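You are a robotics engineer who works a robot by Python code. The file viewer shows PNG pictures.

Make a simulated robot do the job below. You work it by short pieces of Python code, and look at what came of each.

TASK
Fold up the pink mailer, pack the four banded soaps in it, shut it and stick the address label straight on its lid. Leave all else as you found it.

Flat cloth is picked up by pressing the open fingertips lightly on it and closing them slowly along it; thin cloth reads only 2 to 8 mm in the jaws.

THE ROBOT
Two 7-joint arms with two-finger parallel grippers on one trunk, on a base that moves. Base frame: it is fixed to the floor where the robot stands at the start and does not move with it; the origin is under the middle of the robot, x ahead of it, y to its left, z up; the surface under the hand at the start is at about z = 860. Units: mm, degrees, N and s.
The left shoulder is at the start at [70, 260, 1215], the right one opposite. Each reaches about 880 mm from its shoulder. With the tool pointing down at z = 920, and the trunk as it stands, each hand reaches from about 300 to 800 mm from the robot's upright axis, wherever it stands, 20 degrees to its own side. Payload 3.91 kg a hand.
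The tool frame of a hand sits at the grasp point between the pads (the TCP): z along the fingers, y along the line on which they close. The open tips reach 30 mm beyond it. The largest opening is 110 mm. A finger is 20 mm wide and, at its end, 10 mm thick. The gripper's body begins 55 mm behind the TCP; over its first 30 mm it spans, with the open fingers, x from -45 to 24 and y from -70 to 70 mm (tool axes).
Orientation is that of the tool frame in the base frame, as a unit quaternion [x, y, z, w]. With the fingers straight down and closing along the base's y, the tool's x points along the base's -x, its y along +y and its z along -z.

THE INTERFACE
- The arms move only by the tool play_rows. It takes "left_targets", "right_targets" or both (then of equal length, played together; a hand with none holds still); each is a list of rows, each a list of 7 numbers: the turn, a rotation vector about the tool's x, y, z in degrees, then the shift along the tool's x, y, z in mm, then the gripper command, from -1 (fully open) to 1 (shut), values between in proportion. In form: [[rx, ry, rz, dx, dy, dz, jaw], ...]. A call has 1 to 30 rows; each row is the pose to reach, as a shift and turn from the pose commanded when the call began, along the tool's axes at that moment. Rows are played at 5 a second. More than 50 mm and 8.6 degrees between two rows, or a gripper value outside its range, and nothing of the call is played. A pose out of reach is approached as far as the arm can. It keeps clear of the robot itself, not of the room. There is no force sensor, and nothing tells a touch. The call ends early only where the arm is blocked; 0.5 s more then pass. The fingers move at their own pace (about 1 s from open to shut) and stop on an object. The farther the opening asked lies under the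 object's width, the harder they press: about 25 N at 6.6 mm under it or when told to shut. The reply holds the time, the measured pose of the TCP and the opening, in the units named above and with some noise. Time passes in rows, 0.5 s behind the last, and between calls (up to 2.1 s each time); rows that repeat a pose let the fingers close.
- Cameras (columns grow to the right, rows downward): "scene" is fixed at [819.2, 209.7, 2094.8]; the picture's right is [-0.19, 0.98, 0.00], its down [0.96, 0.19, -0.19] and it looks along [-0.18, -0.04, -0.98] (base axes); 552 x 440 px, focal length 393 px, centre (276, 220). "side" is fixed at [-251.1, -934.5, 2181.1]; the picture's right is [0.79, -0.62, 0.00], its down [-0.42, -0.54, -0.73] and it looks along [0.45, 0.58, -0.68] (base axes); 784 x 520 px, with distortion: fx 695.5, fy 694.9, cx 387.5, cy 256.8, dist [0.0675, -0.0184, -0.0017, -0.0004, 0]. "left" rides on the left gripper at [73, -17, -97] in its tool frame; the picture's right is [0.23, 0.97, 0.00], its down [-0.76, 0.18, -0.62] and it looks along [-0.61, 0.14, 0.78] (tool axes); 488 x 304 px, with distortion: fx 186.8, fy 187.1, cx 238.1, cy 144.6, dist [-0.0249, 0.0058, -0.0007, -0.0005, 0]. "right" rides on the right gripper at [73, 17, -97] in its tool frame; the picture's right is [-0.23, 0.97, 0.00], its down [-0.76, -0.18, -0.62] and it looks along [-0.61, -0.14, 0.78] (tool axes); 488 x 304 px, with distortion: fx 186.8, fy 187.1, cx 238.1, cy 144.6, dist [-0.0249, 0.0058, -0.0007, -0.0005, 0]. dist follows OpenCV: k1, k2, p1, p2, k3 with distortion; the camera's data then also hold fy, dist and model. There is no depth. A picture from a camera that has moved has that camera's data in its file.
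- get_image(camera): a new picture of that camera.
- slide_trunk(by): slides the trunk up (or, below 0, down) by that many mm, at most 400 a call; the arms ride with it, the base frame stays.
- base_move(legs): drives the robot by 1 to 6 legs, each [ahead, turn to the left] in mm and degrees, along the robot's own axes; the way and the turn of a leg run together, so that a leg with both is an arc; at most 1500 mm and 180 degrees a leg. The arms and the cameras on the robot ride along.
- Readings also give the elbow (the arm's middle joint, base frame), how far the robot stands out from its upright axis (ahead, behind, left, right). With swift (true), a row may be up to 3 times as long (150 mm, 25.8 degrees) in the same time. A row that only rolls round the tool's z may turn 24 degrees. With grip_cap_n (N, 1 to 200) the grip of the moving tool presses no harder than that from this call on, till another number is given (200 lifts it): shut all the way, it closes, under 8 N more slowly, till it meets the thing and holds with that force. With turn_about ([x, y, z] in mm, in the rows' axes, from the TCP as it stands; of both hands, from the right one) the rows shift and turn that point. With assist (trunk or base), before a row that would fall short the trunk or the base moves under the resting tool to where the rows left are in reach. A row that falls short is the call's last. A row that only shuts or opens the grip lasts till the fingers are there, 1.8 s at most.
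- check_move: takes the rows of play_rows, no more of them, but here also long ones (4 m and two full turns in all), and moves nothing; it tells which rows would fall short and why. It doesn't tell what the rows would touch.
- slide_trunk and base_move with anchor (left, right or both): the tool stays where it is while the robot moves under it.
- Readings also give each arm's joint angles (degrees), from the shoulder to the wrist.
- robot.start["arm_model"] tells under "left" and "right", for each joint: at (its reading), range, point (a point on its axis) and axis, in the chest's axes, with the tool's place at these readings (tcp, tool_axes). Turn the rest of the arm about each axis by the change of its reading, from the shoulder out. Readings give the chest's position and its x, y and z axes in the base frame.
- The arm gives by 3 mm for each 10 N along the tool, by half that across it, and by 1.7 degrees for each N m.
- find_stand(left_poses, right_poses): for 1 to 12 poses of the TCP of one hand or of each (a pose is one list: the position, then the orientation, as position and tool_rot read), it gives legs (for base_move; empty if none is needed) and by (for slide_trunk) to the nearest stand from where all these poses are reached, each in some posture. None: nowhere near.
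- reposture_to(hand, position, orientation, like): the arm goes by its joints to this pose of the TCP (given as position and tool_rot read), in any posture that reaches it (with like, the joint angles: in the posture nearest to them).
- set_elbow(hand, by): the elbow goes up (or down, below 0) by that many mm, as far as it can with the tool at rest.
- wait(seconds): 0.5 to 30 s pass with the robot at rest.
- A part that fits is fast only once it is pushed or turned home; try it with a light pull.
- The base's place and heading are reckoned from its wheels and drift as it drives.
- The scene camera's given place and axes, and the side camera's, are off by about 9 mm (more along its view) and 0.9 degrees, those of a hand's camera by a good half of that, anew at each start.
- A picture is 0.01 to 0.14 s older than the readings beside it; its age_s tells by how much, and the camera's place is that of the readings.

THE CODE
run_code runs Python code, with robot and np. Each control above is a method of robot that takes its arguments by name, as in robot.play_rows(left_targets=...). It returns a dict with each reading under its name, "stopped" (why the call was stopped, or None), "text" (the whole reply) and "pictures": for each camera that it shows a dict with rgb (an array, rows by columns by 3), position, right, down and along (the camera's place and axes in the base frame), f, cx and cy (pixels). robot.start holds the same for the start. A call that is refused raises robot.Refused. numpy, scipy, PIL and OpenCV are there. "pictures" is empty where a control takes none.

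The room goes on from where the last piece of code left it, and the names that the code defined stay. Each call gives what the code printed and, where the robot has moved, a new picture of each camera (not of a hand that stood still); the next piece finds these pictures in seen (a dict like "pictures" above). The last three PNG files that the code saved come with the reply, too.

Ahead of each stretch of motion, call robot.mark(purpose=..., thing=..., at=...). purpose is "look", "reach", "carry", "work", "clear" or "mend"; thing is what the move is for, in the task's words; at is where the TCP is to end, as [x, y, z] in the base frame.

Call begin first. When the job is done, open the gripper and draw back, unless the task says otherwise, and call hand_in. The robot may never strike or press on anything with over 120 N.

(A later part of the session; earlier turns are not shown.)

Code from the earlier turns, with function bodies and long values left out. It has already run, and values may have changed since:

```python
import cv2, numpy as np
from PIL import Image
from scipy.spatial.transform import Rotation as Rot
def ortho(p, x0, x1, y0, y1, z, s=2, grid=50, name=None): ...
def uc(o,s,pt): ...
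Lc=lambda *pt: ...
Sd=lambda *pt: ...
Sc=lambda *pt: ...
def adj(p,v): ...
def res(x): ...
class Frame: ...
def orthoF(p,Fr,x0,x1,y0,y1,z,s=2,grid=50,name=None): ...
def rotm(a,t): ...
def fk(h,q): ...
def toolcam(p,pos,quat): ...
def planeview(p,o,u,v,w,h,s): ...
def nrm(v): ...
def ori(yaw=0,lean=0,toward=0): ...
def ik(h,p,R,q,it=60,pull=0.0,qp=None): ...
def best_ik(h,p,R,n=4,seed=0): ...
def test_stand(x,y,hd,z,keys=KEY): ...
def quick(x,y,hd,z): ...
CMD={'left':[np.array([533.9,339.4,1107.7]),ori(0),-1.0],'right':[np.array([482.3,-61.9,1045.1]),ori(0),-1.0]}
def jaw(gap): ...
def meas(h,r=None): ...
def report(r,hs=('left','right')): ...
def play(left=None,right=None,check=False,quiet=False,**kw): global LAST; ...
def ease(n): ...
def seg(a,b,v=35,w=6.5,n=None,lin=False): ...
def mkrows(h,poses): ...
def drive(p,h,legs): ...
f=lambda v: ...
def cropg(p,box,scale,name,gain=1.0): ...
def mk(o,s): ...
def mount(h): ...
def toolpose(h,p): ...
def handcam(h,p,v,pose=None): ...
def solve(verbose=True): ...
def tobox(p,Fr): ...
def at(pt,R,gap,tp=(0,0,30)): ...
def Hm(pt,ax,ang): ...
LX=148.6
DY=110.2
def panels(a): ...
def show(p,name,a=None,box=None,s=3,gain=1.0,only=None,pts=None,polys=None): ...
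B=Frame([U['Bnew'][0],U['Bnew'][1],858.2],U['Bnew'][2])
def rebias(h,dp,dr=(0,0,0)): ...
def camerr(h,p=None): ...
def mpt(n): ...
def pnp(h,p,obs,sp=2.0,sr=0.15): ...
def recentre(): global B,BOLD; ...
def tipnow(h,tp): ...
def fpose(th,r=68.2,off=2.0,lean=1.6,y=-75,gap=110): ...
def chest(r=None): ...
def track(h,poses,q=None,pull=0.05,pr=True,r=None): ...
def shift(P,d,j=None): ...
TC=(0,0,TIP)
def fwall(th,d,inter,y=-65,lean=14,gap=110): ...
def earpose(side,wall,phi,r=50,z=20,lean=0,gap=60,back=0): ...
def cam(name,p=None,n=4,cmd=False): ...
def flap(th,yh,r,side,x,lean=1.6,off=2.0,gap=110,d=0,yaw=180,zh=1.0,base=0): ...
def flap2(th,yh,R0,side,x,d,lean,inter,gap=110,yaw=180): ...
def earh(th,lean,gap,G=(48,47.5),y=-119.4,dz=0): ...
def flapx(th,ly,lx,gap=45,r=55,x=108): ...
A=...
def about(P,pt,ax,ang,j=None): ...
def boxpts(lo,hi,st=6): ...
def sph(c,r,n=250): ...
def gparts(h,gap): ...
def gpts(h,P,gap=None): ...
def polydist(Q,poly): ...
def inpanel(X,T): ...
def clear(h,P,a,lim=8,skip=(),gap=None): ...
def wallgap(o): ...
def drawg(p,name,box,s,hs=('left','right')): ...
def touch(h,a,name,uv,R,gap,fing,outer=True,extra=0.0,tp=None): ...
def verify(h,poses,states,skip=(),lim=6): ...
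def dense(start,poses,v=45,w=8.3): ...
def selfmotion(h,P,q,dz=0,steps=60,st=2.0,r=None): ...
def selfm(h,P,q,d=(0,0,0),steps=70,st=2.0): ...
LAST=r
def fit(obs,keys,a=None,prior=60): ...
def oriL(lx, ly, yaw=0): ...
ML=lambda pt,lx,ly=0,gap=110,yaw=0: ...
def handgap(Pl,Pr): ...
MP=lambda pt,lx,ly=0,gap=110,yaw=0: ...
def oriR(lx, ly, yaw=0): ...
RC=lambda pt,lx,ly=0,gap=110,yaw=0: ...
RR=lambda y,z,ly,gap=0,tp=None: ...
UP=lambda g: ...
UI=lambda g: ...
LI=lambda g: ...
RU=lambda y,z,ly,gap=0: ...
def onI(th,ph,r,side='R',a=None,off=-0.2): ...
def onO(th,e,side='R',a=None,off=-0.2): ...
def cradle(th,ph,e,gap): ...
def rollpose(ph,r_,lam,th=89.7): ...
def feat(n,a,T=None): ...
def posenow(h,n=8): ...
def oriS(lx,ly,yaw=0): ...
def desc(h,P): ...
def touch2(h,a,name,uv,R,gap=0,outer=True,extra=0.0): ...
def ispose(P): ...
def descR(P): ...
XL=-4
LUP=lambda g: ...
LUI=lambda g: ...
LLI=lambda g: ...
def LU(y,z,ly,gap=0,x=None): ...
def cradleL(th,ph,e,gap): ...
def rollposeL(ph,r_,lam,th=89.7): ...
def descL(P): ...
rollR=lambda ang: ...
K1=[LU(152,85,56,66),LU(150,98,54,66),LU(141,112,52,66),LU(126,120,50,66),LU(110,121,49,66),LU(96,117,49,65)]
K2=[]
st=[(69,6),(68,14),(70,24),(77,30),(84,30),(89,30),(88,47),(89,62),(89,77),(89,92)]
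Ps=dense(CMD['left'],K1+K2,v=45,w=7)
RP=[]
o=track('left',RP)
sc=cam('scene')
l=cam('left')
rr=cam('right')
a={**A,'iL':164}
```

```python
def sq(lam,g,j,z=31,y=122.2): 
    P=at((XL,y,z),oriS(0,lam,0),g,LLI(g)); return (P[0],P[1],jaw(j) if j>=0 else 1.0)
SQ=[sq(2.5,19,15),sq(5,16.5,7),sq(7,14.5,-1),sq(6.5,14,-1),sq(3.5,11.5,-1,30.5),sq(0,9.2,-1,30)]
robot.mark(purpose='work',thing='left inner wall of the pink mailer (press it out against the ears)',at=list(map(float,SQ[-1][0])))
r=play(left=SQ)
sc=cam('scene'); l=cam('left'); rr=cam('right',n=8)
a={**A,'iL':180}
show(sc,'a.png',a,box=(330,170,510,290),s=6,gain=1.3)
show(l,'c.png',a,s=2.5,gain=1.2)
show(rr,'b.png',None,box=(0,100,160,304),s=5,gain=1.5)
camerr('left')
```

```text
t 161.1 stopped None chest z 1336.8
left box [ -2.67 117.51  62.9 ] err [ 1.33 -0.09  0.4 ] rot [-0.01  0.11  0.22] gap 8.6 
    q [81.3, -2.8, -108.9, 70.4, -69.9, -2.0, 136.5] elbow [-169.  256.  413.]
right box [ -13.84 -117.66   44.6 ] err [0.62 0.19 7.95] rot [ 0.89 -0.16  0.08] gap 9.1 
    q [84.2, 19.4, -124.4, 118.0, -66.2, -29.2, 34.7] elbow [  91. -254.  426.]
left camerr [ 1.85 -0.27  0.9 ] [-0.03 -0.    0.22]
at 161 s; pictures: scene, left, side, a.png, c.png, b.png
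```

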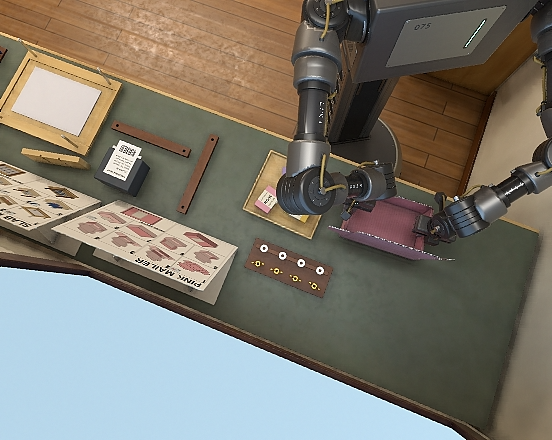

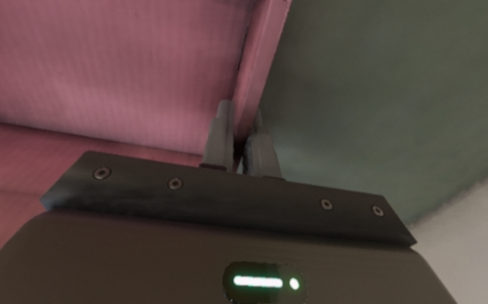

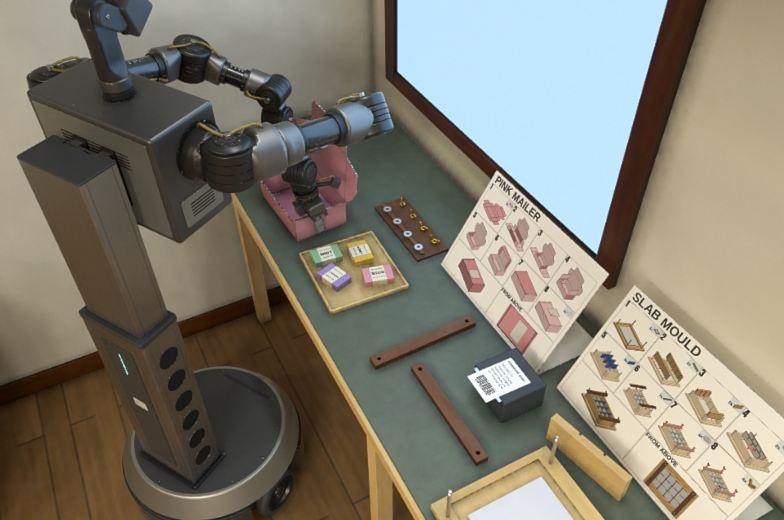

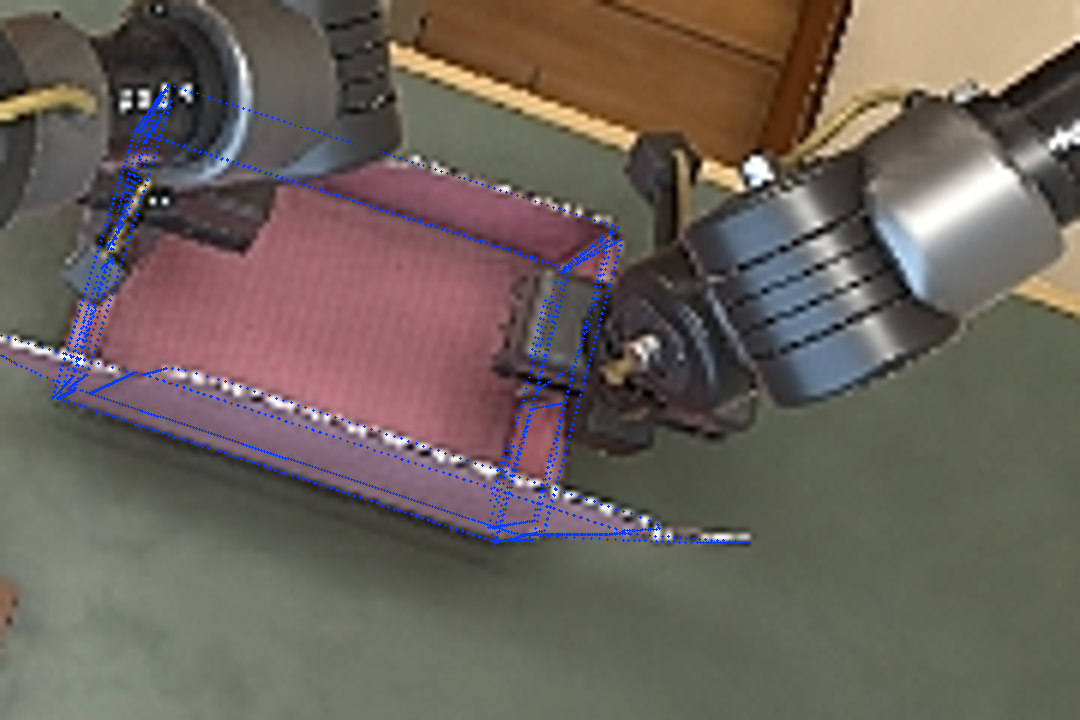

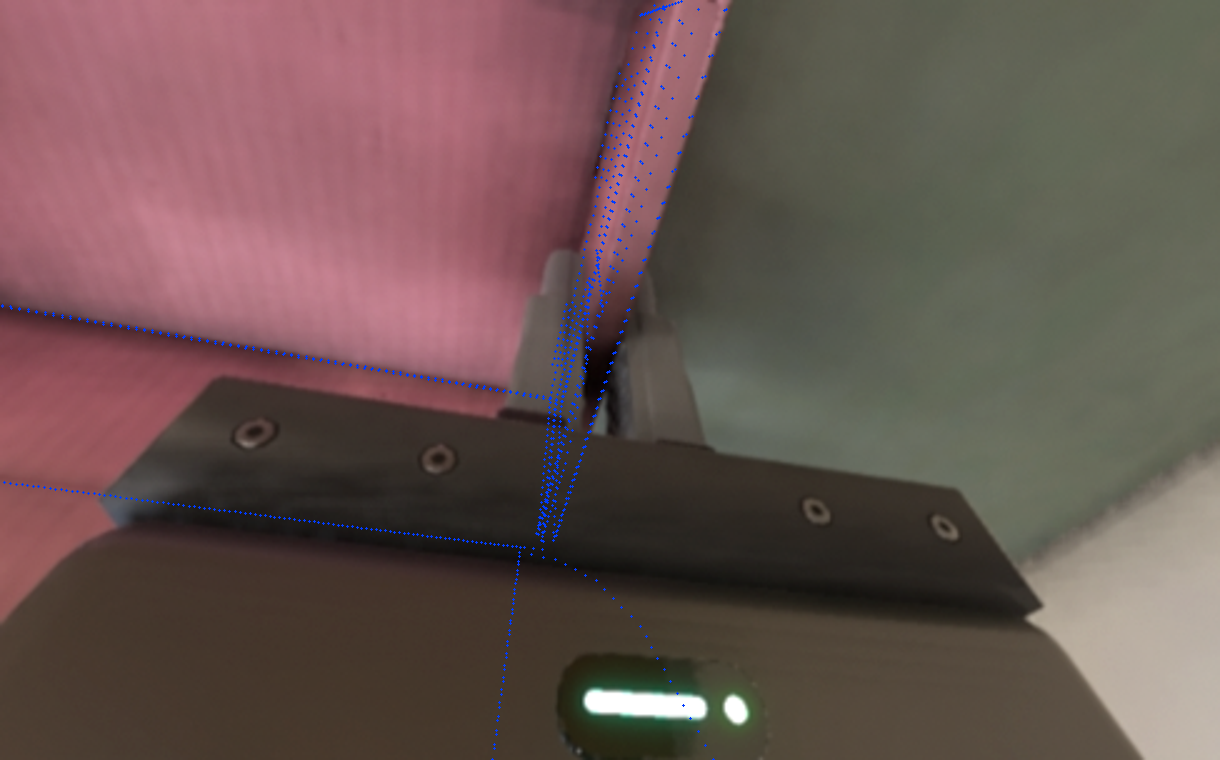

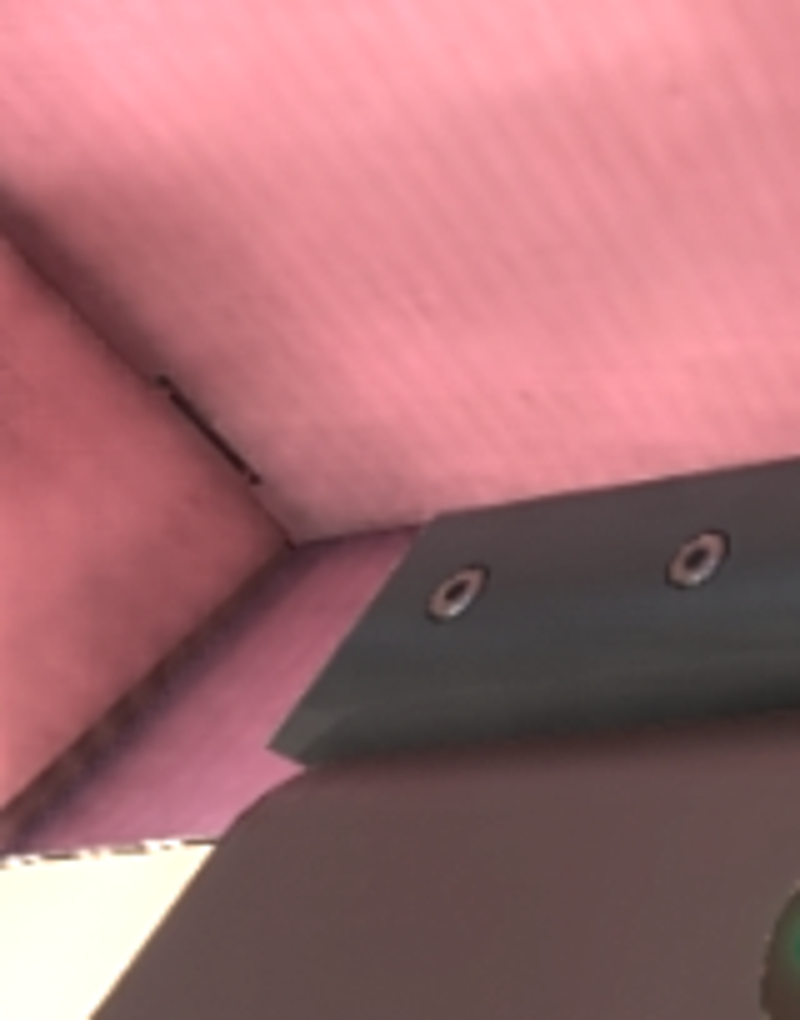

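```python
rr0=rr
PD=[shift(SQ[-1],(0,0,-d)) for d in(4,9,13,15)]
robot.mark(purpose='work',thing='left inner wall of the pink mailer (press its tabs into the slots)',at=list(map(float,PD[-1][0])))
r=play(left=PD)
l=cam('left'); rr=cam('right',n=12)
i0=show(rr0,None,None,box=(0,130,80,225),s=8,gain=1.8); i1=show(rr,None,None,box=(0,130,80,225),s=8,gain=1.8)
Image.fromarray(np.hstack([i0,i1])).save('b.png')
show(l,'c.png',None,s=2.5,gain=1.2)
camerr('left')
```

```text
t 162.3 stopped None chest z 1336.2
left box [ -3.28 117.53  58.1 ] err [ 0.72 -0.07 10.6 ] rot [ 0.25 -0.33  0.22] gap 9.5 
    q [80.6, -3.1, -109.1, 69.4, -69.3, -2.6, 136.0] elbow [-168.  259.  409.]
right box [ -13.84 -117.66   44.5 ] err [0.62 0.19 7.85] rot [ 0.9  -0.16 -0.03] gap 9.1 
    q [84.1, 19.6, -124.3, 117.6, -65.9, -29.0, 34.1] elbow [  91. -253.  421.]
left camerr [ 0.33  0.19 11.14] [ 0.26 -0.36  0.27]
at 162 s; pictures: scene, left, side, b.png, c.png
```

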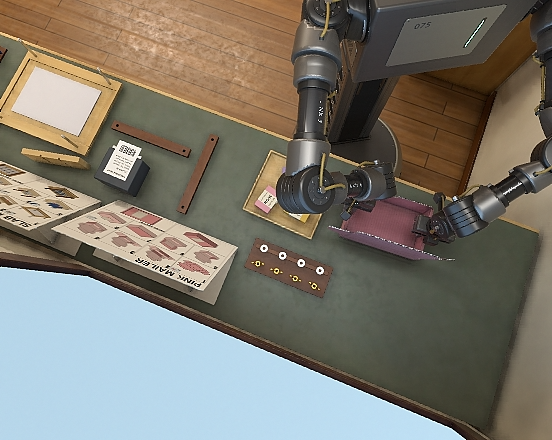

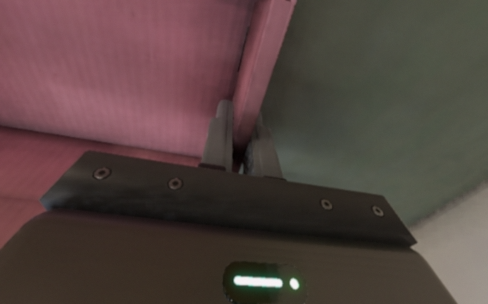

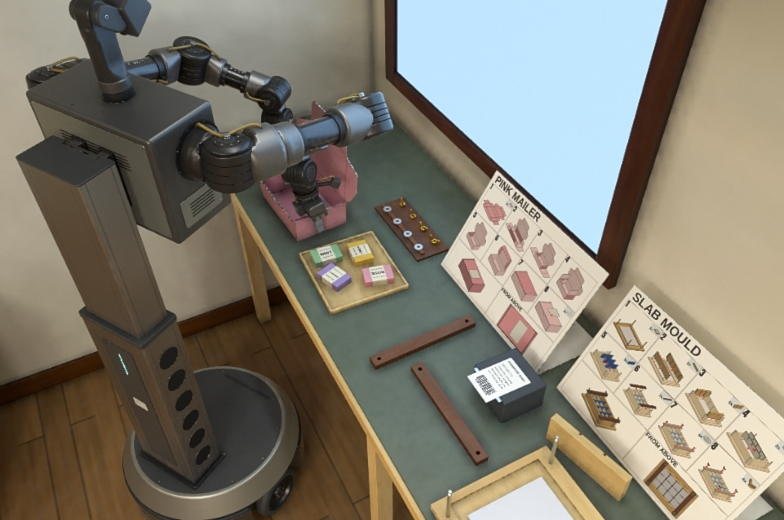

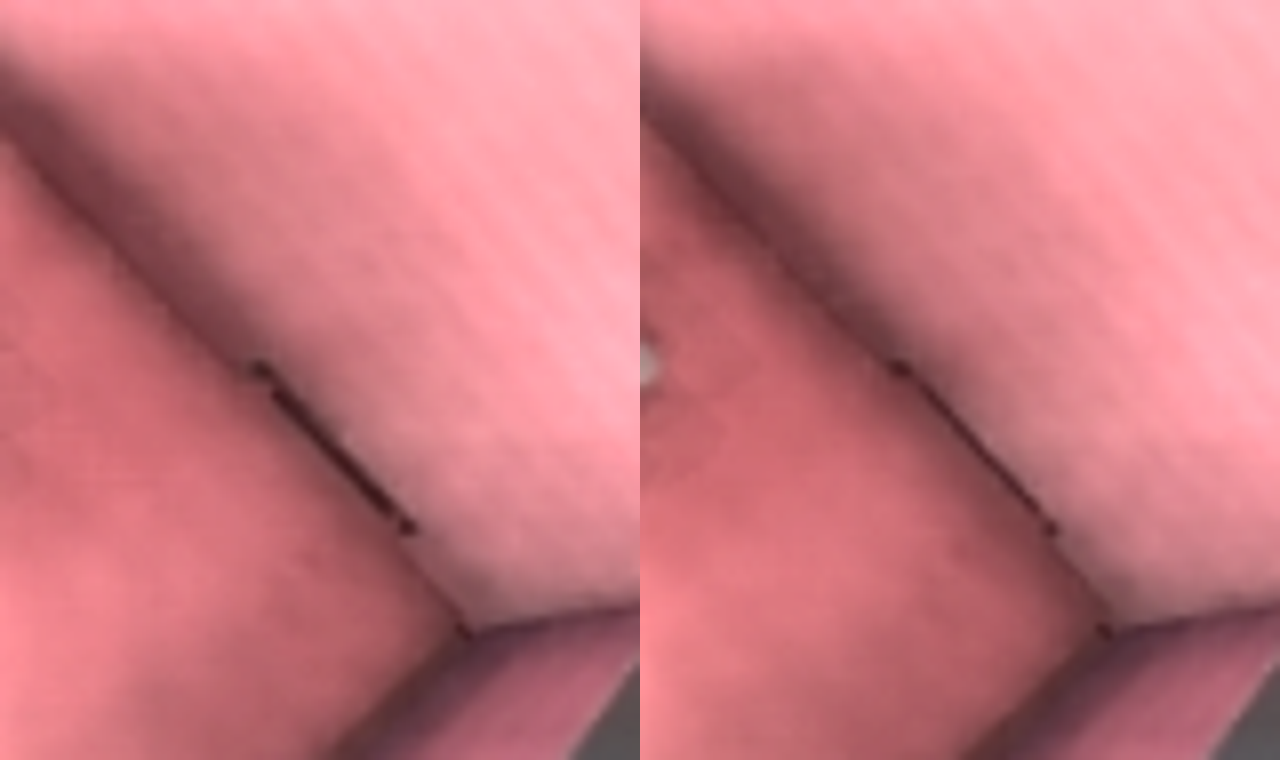

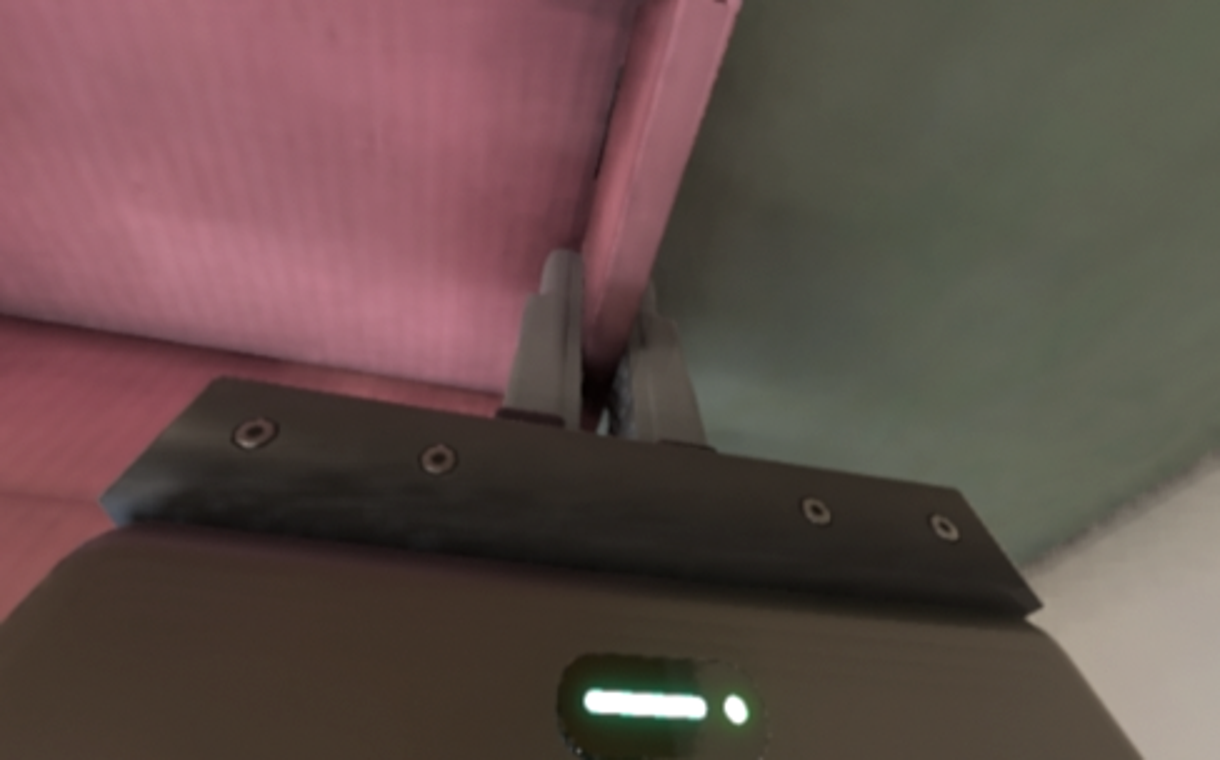

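```python
A.update(oL=90,iL=180)
LS=lambda pt,lx,ly,gap=0,yaw=0: at(pt,oriS(lx,ly,yaw),gap,TC)
P0=SQ[-1]
Off=[shift(P0,(0,0,-8)),shift(P0,(0,0,-3),jaw(20)),shift(P0,(0,0,-2),jaw(30)),LS((-4,117.6,55),0,0,30),LS((-2,120,86),0,4,26),LS((12,150,104),0,12,12),LS((42,186,116),0,20,0),LS((78,198,124),0,27,0),LS((100,180,127),0,32,0)]
DF=[]
for th,ld in[(15,0),(30,2),(46,4),(62,4),(78,3),(92,1),(105,0),(117,0)]:
    a={**A,'dL':th,'lid':ld}
    P=touch2('left',a,'dL',(LX+56,DY+47),oriS(0,32,0)); DF.append(P)
    print(th,desc('left',P)[:30],clear('left',P,a,lim=15))
for P in dense(Off[2],Off[3:]+DF[:1],v=20): print(desc('left',P)[:30],clear('left',P,A,lim=10))
Park=[DF[6],DF[5],DF[4],LS((30,150,128),0,32,0),LS((10,178,122),0,32,0)]
o=track('left',dense(CMD['left'],Off+DF+Park,v=20)); print(wallgap(o))
```

```text
15 tipc [ 90.6 159.2 128.2] z-axi ['f+/dL:3', 'f-/dL:0']
30 tipc [ 76.5 158.3 129.1] z-axi ['f+/dL:4', 'f-/dL:0']
46 tipc [ 61.6 153.3 129.2] z-axi ['f+/dL:6', 'f-/dL:0']
62 tipc [ 50.1 144.2 129.5] z-axi ['f+/dL:7', 'f-/dL:0']
78 tipc [ 42.7 131.3 130.5] z-axi ['f+/dL:8', 'f-/dL:0']
92 tipc [ 41.  118.5 132.2] z-axi ['f+/dL:8', 'f-/dL:0']
105 tipc [ 41.  109.5 133. ] z-axi ['f+/dL:7', 'f-/dL:0']
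117 tipc [ 41.6 100.5 133. ] z-axi ['f+/dL:7', 'f-/dL:0']
tipc [ -4.  117.6  41.5] z-axi ['f-/iL:9']
tipc [ -4.  117.6  55. ] z-axi ['f-/iL:9']
tipc [ -3.  118.8  70.5] z-axi ['f-/sL:9', 'f-/iL:7']
tipc [ -2. 120.  86.] z-axis [ []
tipc [  2.7 130.   91.9] z-axi []
tipc [  7.3 140.   97.9] z-axi []
tipc [ 12. 150. 104.] z-axis [ []
tipc [ 22.  162.  107.9] z-axi []
tipc [ 32.  174.  111.9] z-axi []
tipc [ 42. 186. 116.] z-axis [ []
tipc [ 60.  192.  119.9] z-axi []
tipc [ 78. 198. 124.] z-axis [ []
tipc [ 89.  189.  125.5] z-axi []
tipc [100. 180. 127.] z-axis [ []
tipc [ 95.3 169.6 127.6] z-axi ['f+/dL:10', 'f-/dL:7']
tipc [ 90.6 159.2 128.2] z-axi ['f+/dL:3', 'f-/dL:0']
left maxerr 0.0 min margin [82. 14. 12. 20. 12. 46. 34.] end q [  85.   15. -101.   65.  -63.   30.  116.] elbow [-228.  360.  439.] max elbow y 360
[68, 129, 132]
at 162 s; pictures: none, as the robot has not moved
```

```python
robot.mark(purpose='clear',thing='left side wall of the pink mailer',at=list(map(float,Off[3][0])))
r=play(left=Off[:3]+[LS((-4,117.6,42),0,0,30)])
l=cam('left'); rr=cam('right',n=12)
i1=show(rr,None,None,box=(0,130,80,225),s=8,gain=1.8)
Image.fromarray(i1).save('b.png')
show(l,'c.png',None,s=2.5,gain=1.2)
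camerr('left')
```

```text
t 163.7 stopped None chest z 1336.2
left box [ -3.45 118.01  72.7 ] err [ 0.55  0.41 -1.8 ] rot [-0.01  0.11  0.22] gap 30.0 
    q [82.6, -2.7, -109.0, 71.8, -70.2, -1.2, 137.9] elbow [-169.  257.  420.]
right box [ -13.84 -117.66   44.5 ] err [0.62 0.19 7.85] rot [ 0.8  -0.28 -0.04] gap 9.1 
    q [84.2, 19.4, -124.4, 118.0, -66.2, -29.2, 34.7] elbow [  91. -252.  426.]
left camerr [-0.21 -0.42 -0.87] [ 0.16 -0.06  0.25]
at 164 s; pictures: scene, left, side, b.png, c.png
```

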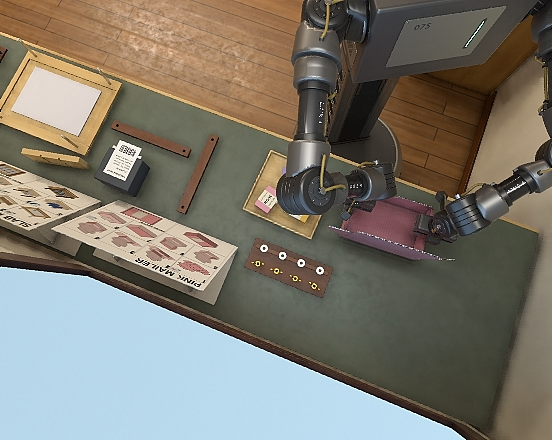

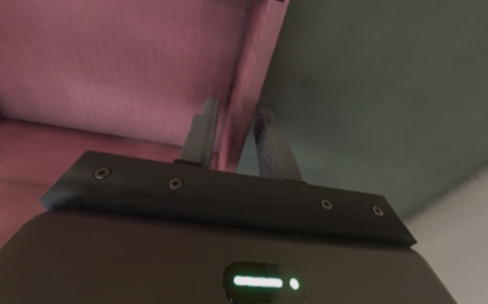

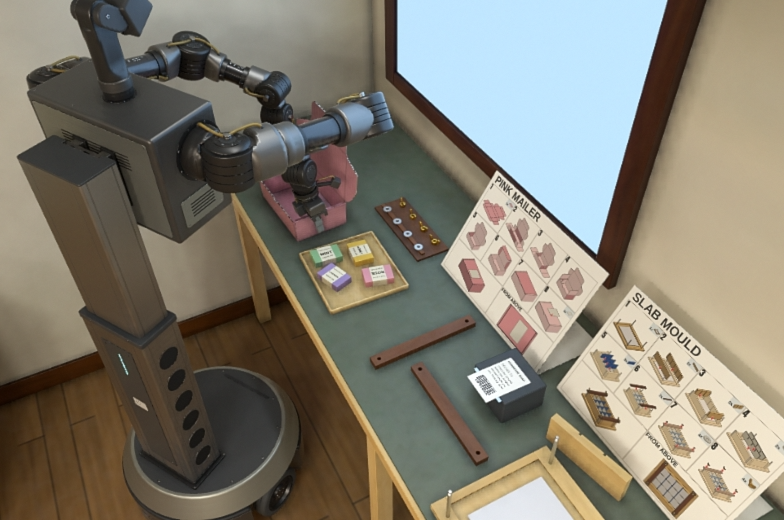

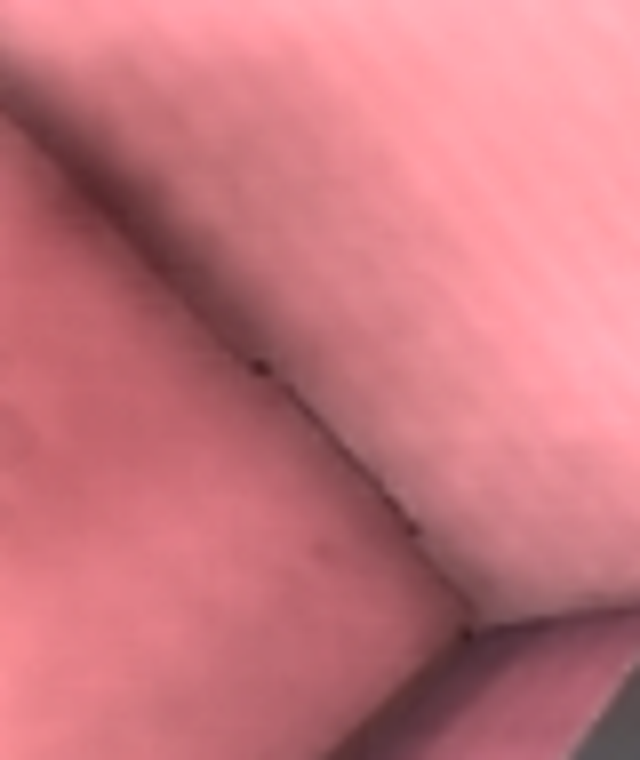

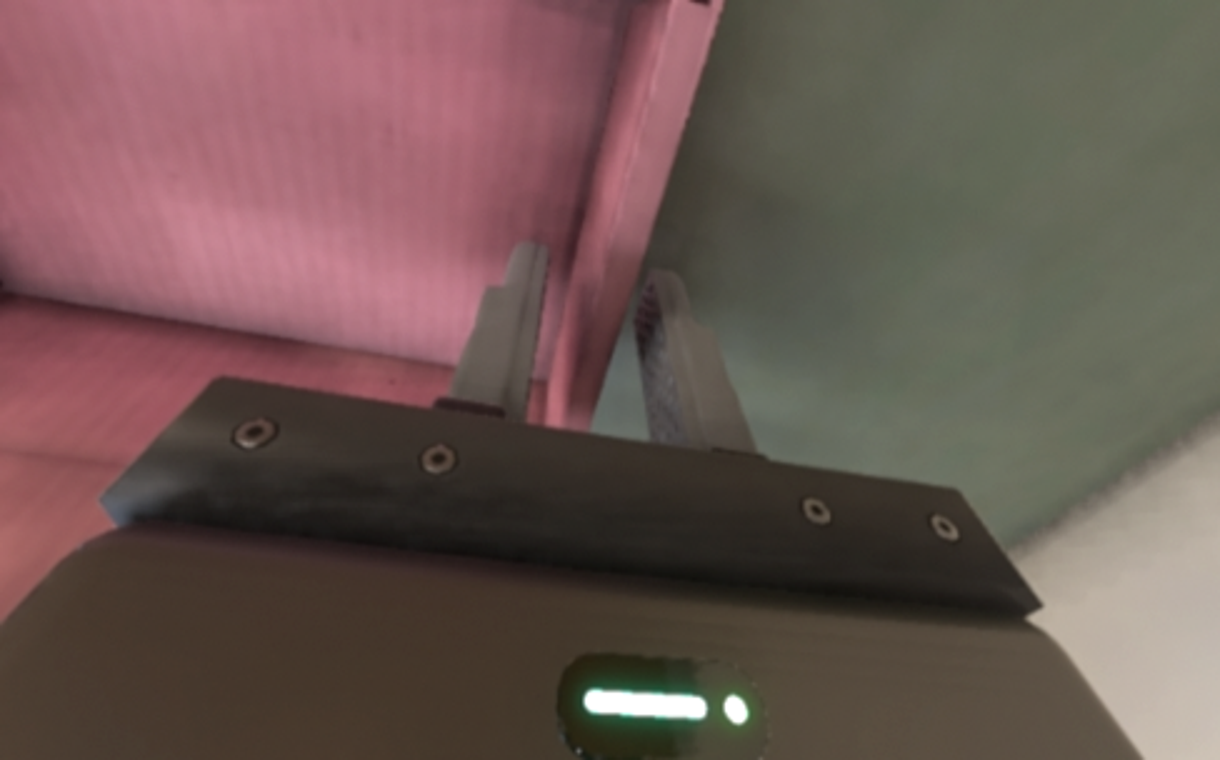

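```python
robot.mark(purpose='reach',thing='left dust flap of the pink mailer',at=list(map(float,DF[0][0])))
Ps=dense(CMD['left'],[LS((-3,118,66),0,0,30)]+Off[4:]+DF[:1],v=46,w=8.4); print(len(Ps))
r=play(left=Ps,quiet=True)
robot.mark(purpose='work',thing='left dust flap of the pink mailer (crease it inward)',at=list(map(float,DF[-1][0])))
r=play(left=DF[1:])
sc=cam('scene'); sd=cam('side'); l=cam('left'); rr=cam('right')
a={**A,'dL':117}
show(sc,'a.png',a,box=(330,170,510,290),s=6,gain=1.3)
show(l,'c.png',a,s=2.5,gain=1.2)
camerr('left')
```

```text
8
t 167.6 stopped None chest z 1336.5
left box [ 42.36 118.92 160.  ] err [ 0.78  1.15 -0.52] rot [-0.02  0.24  0.44] gap 0.0 
    q [82.6, 5.9, -93.5, 60.4, -67.7, 24.1, 119.7] elbow [-192.  310.  424.]
right box [ -13.5  -117.21   43.  ] err [0.97 0.64 6.35] rot [ 0.78 -0.28  0.19] gap 9.1 
    q [84.2, 19.5, -124.4, 118.0, -66.1, -29.3, 34.4] elbow [  90. -250.  423.]
left camerr [-0.2   2.08 -0.44] [0.02 0.19 0.44]
at 168 s; pictures: scene, left, side, a.png, c.png
```

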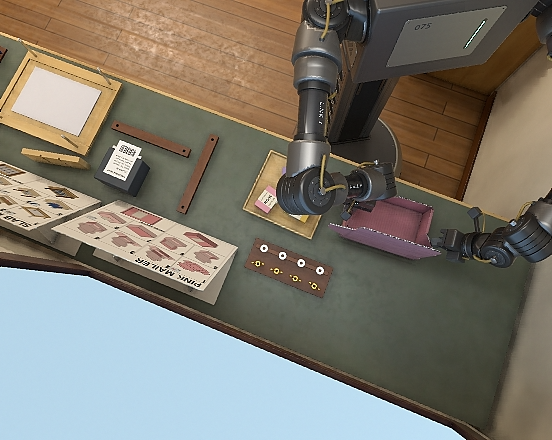

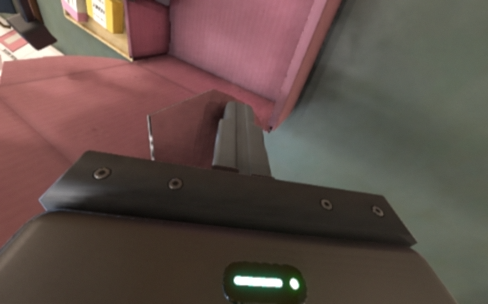

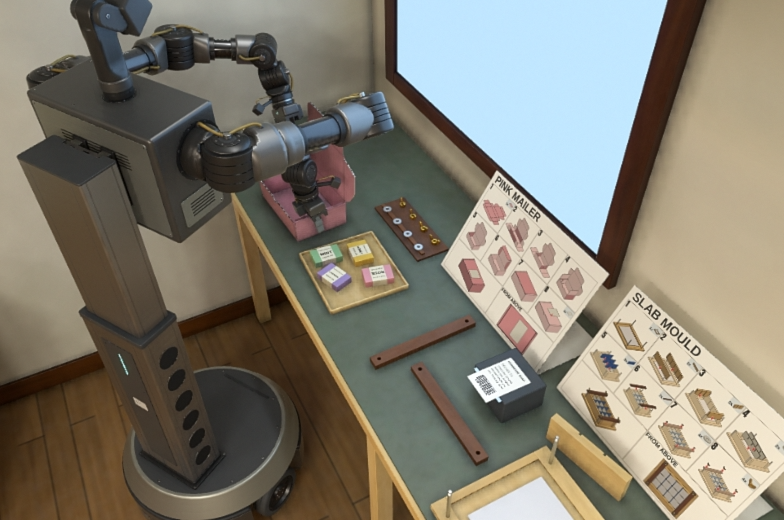

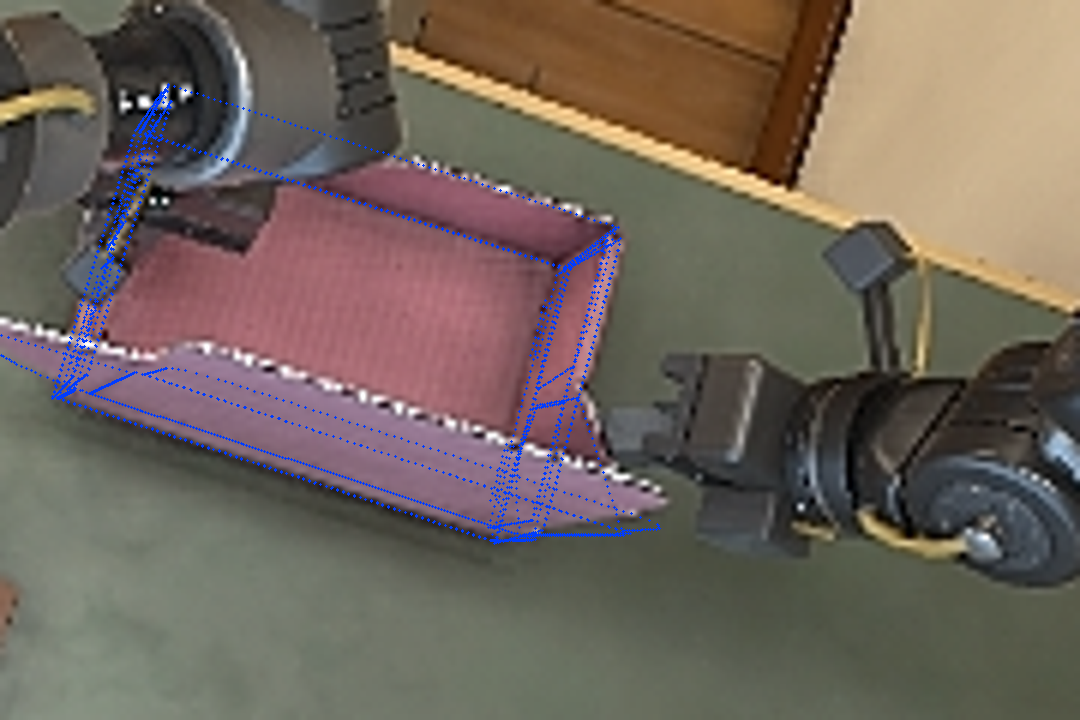

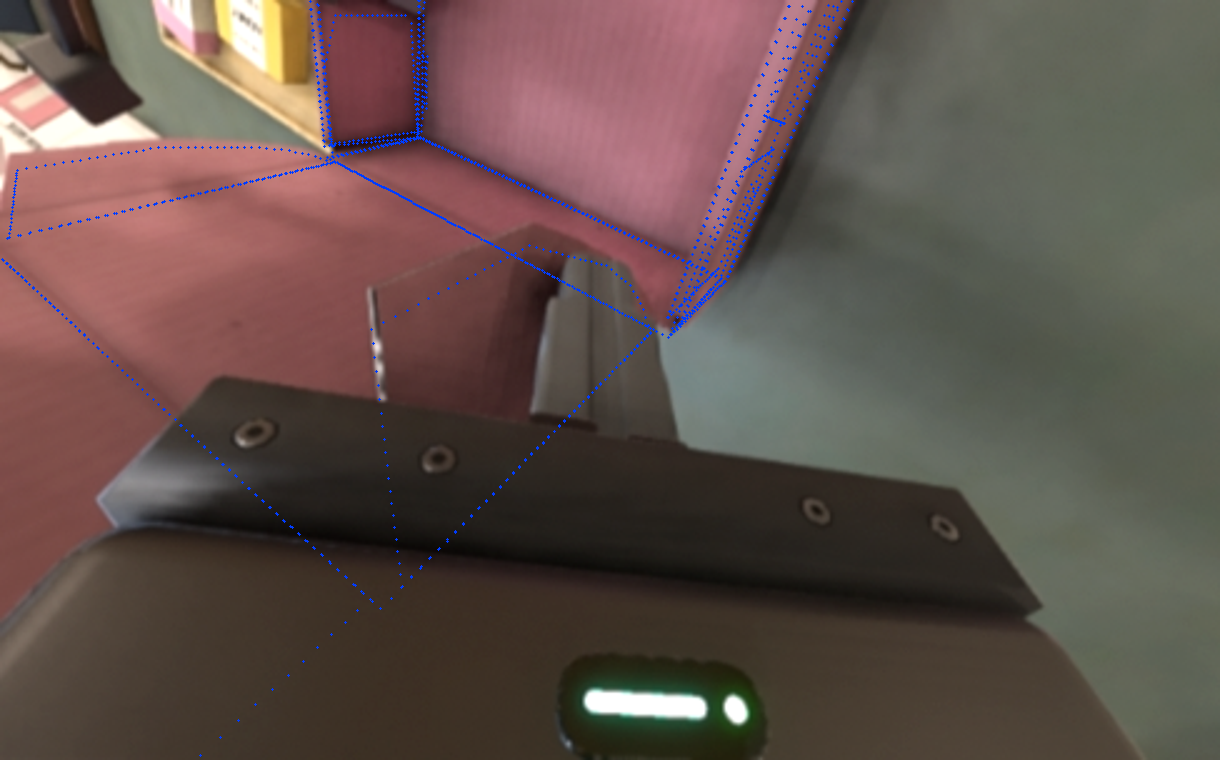

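```python
sd=cam('side',n=12); rr=cam('right',n=6); sc=cam('scene',n=8)
i1=ortho(sd,-130,150,-460,-160,24,s=3.2,grid=20); Image.fromarray(i1).save('a.png')
i2=ortho(rr,-130,150,-460,-160,24,s=3.2,grid=20); Image.fromarray(i2).save('b.png')
cropg(sd,(295,225,415,320),9,'c.png',1.0)
```

```text
at 168 s; pictures: a.png, b.png, c.png
```

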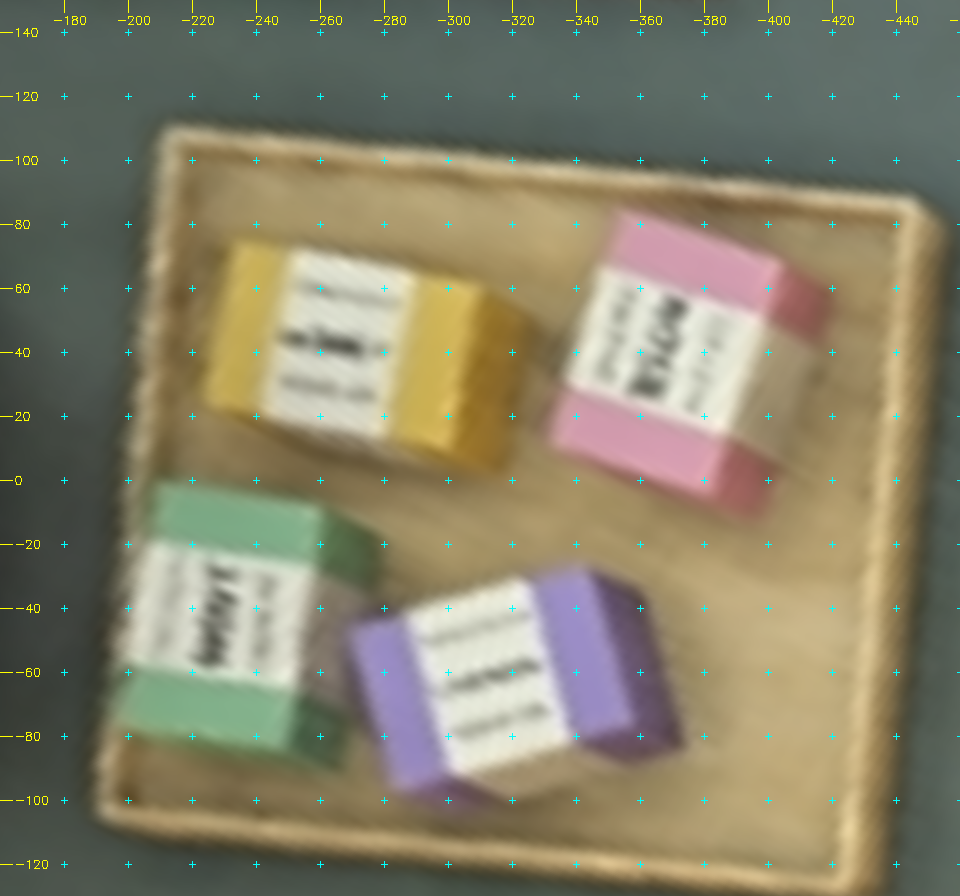

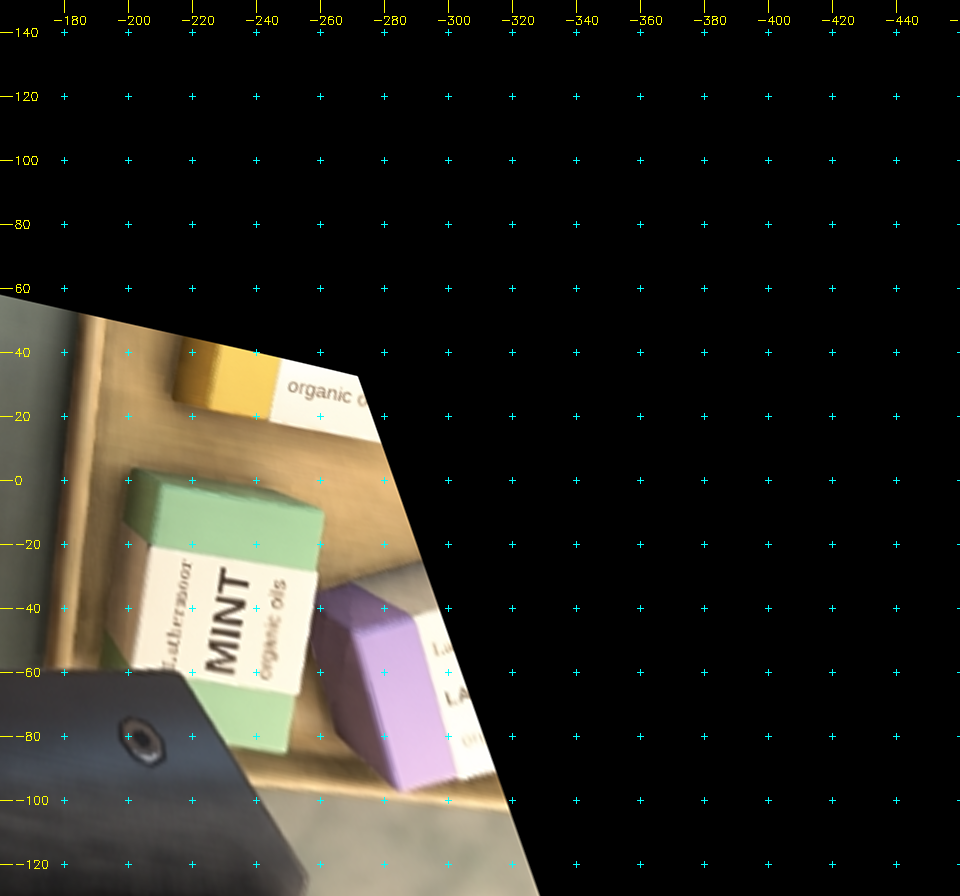

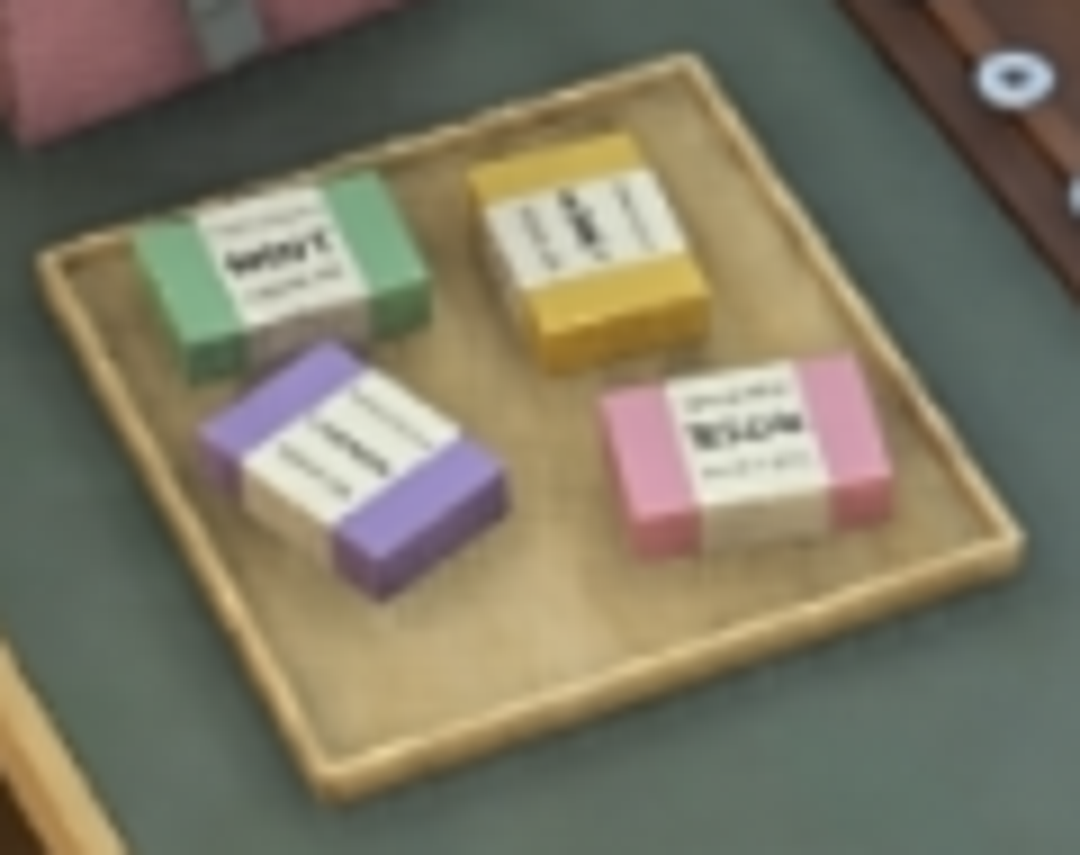

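```python
SO=dict(honey=(42.7,-266.6,170.1),mint=(-42.7,-230,261.3),rose=(40,-368.2,254.3),lav=(-62,-314.5,195.0))
LAM=dict(honey=22,mint=10,rose=22,lav=10); OFFS=dict(honey=9,mint=0,rose=9,lav=0)
PL=dict(honey=(44,49),mint=(-12,49),rose=(44,-49),lav=(-12,-49))
def oriY(yaw,lam): return rotm([0,0,1],np.radians(yaw-180))@oriR(lam,0,180)
def SP(n,x,y,yaw,z,gap,lam=None):
    """hand pose for soap n with its centre at x,y; tips at z"""
    d=rotm([0,0,1],np.radians(yaw-180))@np.array([-OFFS[n],0,0])
    return at(np.array([x,y,z])+d,oriY(yaw,LAM[n] if lam is None else lam),gap,TC)
A.update(dL=58,back=87)
for n in SO:
    g=SP(n,*SO[n],11,96); p=SP(n,*PL[n],180,10.5,78); u=SP(n,PL[n][0]-12,PL[n][1],180,95,78)
    print(n,clear('right',g,A,lim=20),clear('right',p,A,lim=14),clear('right',u,A,lim=14))
    mid=SP(n,5,-150,180+(SO[n][2]-180)*0.45,98,78)
    o=track('right',dense(CMD['right'],[g,shift(g,(0,0,60)),mid,u,p]))
    print('   mid',clear('right',mid,A,lim=25))
Park=[DF[6],DF[5],DF[4],LS((38,146,129),0,32,0),LS((22,168,122),0,32,0),LS((0,178,112),0,32,0)]
for n in('honey','mint'): print(handgap(Park[-1],SP(n,PL[n][0]-12,PL[n][1],180,95,90)))
```

```text
honey [] ['body/sL:12', 'body/iL:13', 'cam/lid:11', 'f+/base:5', 'f-/base:5', 'f-/sL:12', 'f-/iL:10', 'c-/sL:11', 'c-/iL:11'] []
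right maxerr 0.0 min margin [ 72.  18.  14.   5.   5.  64. 102.] end q [  85.   -5. -126.   88.  -66.  -22.   34.] elbow [  23. -108.  431.] max elbow y -105
   mid ['f-/oR:24', 'f-/sR:21', 'f-/iR:22']
mint [] ['f+/base:7', 'f-/base:7', 'f-/sL:12', 'f-/iL:10'] []
right maxerr 0.0 min margin [77. 22. 22.  4. 12. 75. 95.] end q [  84.   -1. -119.   90.  -66.  -15.   30.] elbow [  35. -127.  423.] max elbow y -127
   mid ['cam/tuck:21', 'f-/oR:24', 'f-/sR:22', 'f-/iR:24']
rose [] ['body/sR:12', 'body/iR:13', 'cam/lid:11', 'f+/base:5', 'f+/sR:12', 'f+/iR:10', 'c+/sR:11', 'c+/iR:11', 'f-/base:5'] []
right maxerr 0.0 min margin [73. 29. 19.  1. 10. 69. 53.] end q [  85.    7. -128.  106.  -68.  -32.   39.] elbow [  64. -177.  430.] max elbow y -169
   mid ['f-/eFR:24', 'f-/oR:22', 'f-/sR:20', 'f-/iR:23']
lav [] ['f+/base:7', 'f+/sR:12', 'f+/iR:10', 'f-/base:7'] []
right maxerr 28.9 min margin [ 69.  32.   0.   0.  17.  62. 126.] end q [  86.   10. -125.  109.  -63.  -23.   36.] elbow [  71. -193.  433.] max elbow y -186
   mid ['f-/sR:22', 'f-/iR:24']
(62, 'f-', 'f-')
(63, 'f-', 'f-')
at 168 s; pictures: none, as the robot has not moved
```

```python
def up(dz):
    r=dict(LAST); r['chest position']=list(np.array(LAST['chest position'])+[0,0,dz]); return r
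for dz in(60,88):
    print('dz',dz); R2_=up(dz); st=shift(tuple(CMD['right']),(0,0,dz))
    for n in SO:
        g=SP(n,*SO[n],11,96); p=SP(n,*PL[n],180,10.5,78); u=SP(n,PL[n][0]-12,PL[n][1],180,95,78)
        mid=SP(n,5,-150,180+(SO[n][2]-180)*0.45,98,78)
        print(n,end=' '); o=track('right',dense(st,[shift(g,(0,0,45)),g,shift(g,(0,0,45)),mid,u,p]),r=R2_)
    o=track('left',dense(shift(tuple(CMD['left']),(0,0,dz)),[Park[-1],LS((0,117,74),0,35,0),LS((60,150,160),0,35,0)]),r=R2_); print(wallgap(o))
```

```text
dz 60
honey right maxerr 0.0 min margin [ 82.  18.  15.  16.   4.  60. 108.] end q [  76.   -4. -125.   78.  -64.  -27.   25.] elbow [  14. -116.  431.] max elbow y -109
mint right maxerr 0.0 min margin [87. 22. 22. 15. 10. 75. 82.] end q [  74.   -1. -117.   80.  -65.  -21.   21.] elbow [  23. -136.  421.] max elbow y -134
rose right maxerr 0.0 min margin [85. 31. 22. 11.  7. 62. 50.] end q [  75.    9. -124.   96.  -66.  -38.   29.] elbow [  56. -195.  425.] max elbow y -181
lav right maxerr 0.0 min margin [ 86.  35.  20.   7.  11.  60. 133.] end q [  74.   12. -119.   99.  -64.  -29.   26.] elbow [  62. -212.  423.] max elbow y -202
left maxerr 0.0 min margin [88. 24. 41. 37. 18. 74. 55.] end q [  82.    1. -106.   39.  -64.   41.  107.] elbow [-180.  281.  479.] max elbow y 352
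[76, 125, 139]
dz 88
honey right maxerr 0.0 min margin [ 87.  19.  17.  20.   5.  59. 113.] end q [  71.   -4. -123.   72.  -62.  -29.   20.] elbow [   6. -121.  431.] max elbow y -113
mint right maxerr 0.0 min margin [88. 22. 22. 19.  9. 74. 77.] end q [  69.   -1. -114.   75.  -64.  -24.   15.] elbow [  14. -141.  420.] max elbow y -139
rose right maxerr 0.0 min margin [88. 33. 22. 15.  6. 60. 49.] end q [  70.   10. -121.   91.  -65.  -41.   23.] elbow [  49. -207.  422.] max elbow y -193
lav right maxerr 0.0 min margin [ 89.  35.  20.  12.  10.  60. 137.] end q [  69.   13. -117.   94.  -63.  -32.   20.] elbow [  54. -220.  422.] max elbow y -209
left maxerr 0.0 min margin [89. 21. 37. 31. 18. 71. 55.] end q [  80.   -2. -110.   33.  -62.   44.  105.] elbow [-177.  264.  489.] max elbow y 340
[88, 126, 139]
at 168 s; pictures: none, as the robot has not moved
```

```python
LAM['lav']=7
robot.mark(purpose='clear',thing='left dust flap and right wall of the pink mailer',at=list(map(float,Park[4][0])))
R0_=tuple(CMD['right'])
Rr_=[R0_,R0_,R0_,shift(rollR(-0.7),(0,0,4)),shift(rollR(0),(0,0,6.5),jaw(14)),shift(rollR(0),(0,0.5,7),jaw(30))]
r=play(left=Park[:5]+[Park[4]],right=Rr_)
c0=chest(r)[0].copy(); pb={h:posenow(h) for h in('left','right')}
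print('gap',r['right_finger_gap'])
if r['right_finger_gap']>25:
    r=robot.slide_trunk(by=88); LAST=r
    print(r['stopped'],r['chest position'],c0)
    for h in('left','right'):
        CMD[h][0]=CMD[h][0]+np.array([0,0,88.]); pn,Rn=posenow(h); print(h,(pn-CMD[h][0])@B.R,(pn-pb[h][0])@B.R,np.degrees(Rot.from_matrix(Rn@CMD[h][1].T).as_rotvec())@B.R)
sc=cam('scene'); l=cam('left'); rr=cam('right')
show(sc,'a.png',A,box=(330,170,510,290),s=6,gain=1.3)
show(l,'c.png',A,s=2.5,gain=1.2)
show(rr,'b.png',A,s=2.5)
```

```text
t 170.1 stopped None chest z 1336.0
left box [ 19.57 187.13 147.  ] err [-2.43  1.91 -2.56] rot [-0.27  0.27  0.18] gap 0.0 
    q [82.1, 12.9, -94.6, 61.0, -68.9, 26.5, 112.9] elbow [-219.  350.  424.]
right box [ -13.78 -117.35   42.7 ] err [ 0.68  0.96 -1.04] rot [-0.05 -0.01  0.13] gap 30.1 
    q [84.1, 20.0, -124.3, 118.6, -65.7, -30.0, 34.3] elbow [  88. -255.  422.]
gap 30.1
None [56.0, 426.3, 1422.9] [  55.3  424.6 1336. ]
left [-0.2   2.45 -1.43] [ 1.18  0.44 87.07] [-0.25  0.29  0.24]
right [ 0.98  1.18 -0.95] [ 1.31 -0.23 87.43] [0.05 0.07 0.18]
at 172 s; pictures: scene, right, left, side, a.png, c.png, b.png
```

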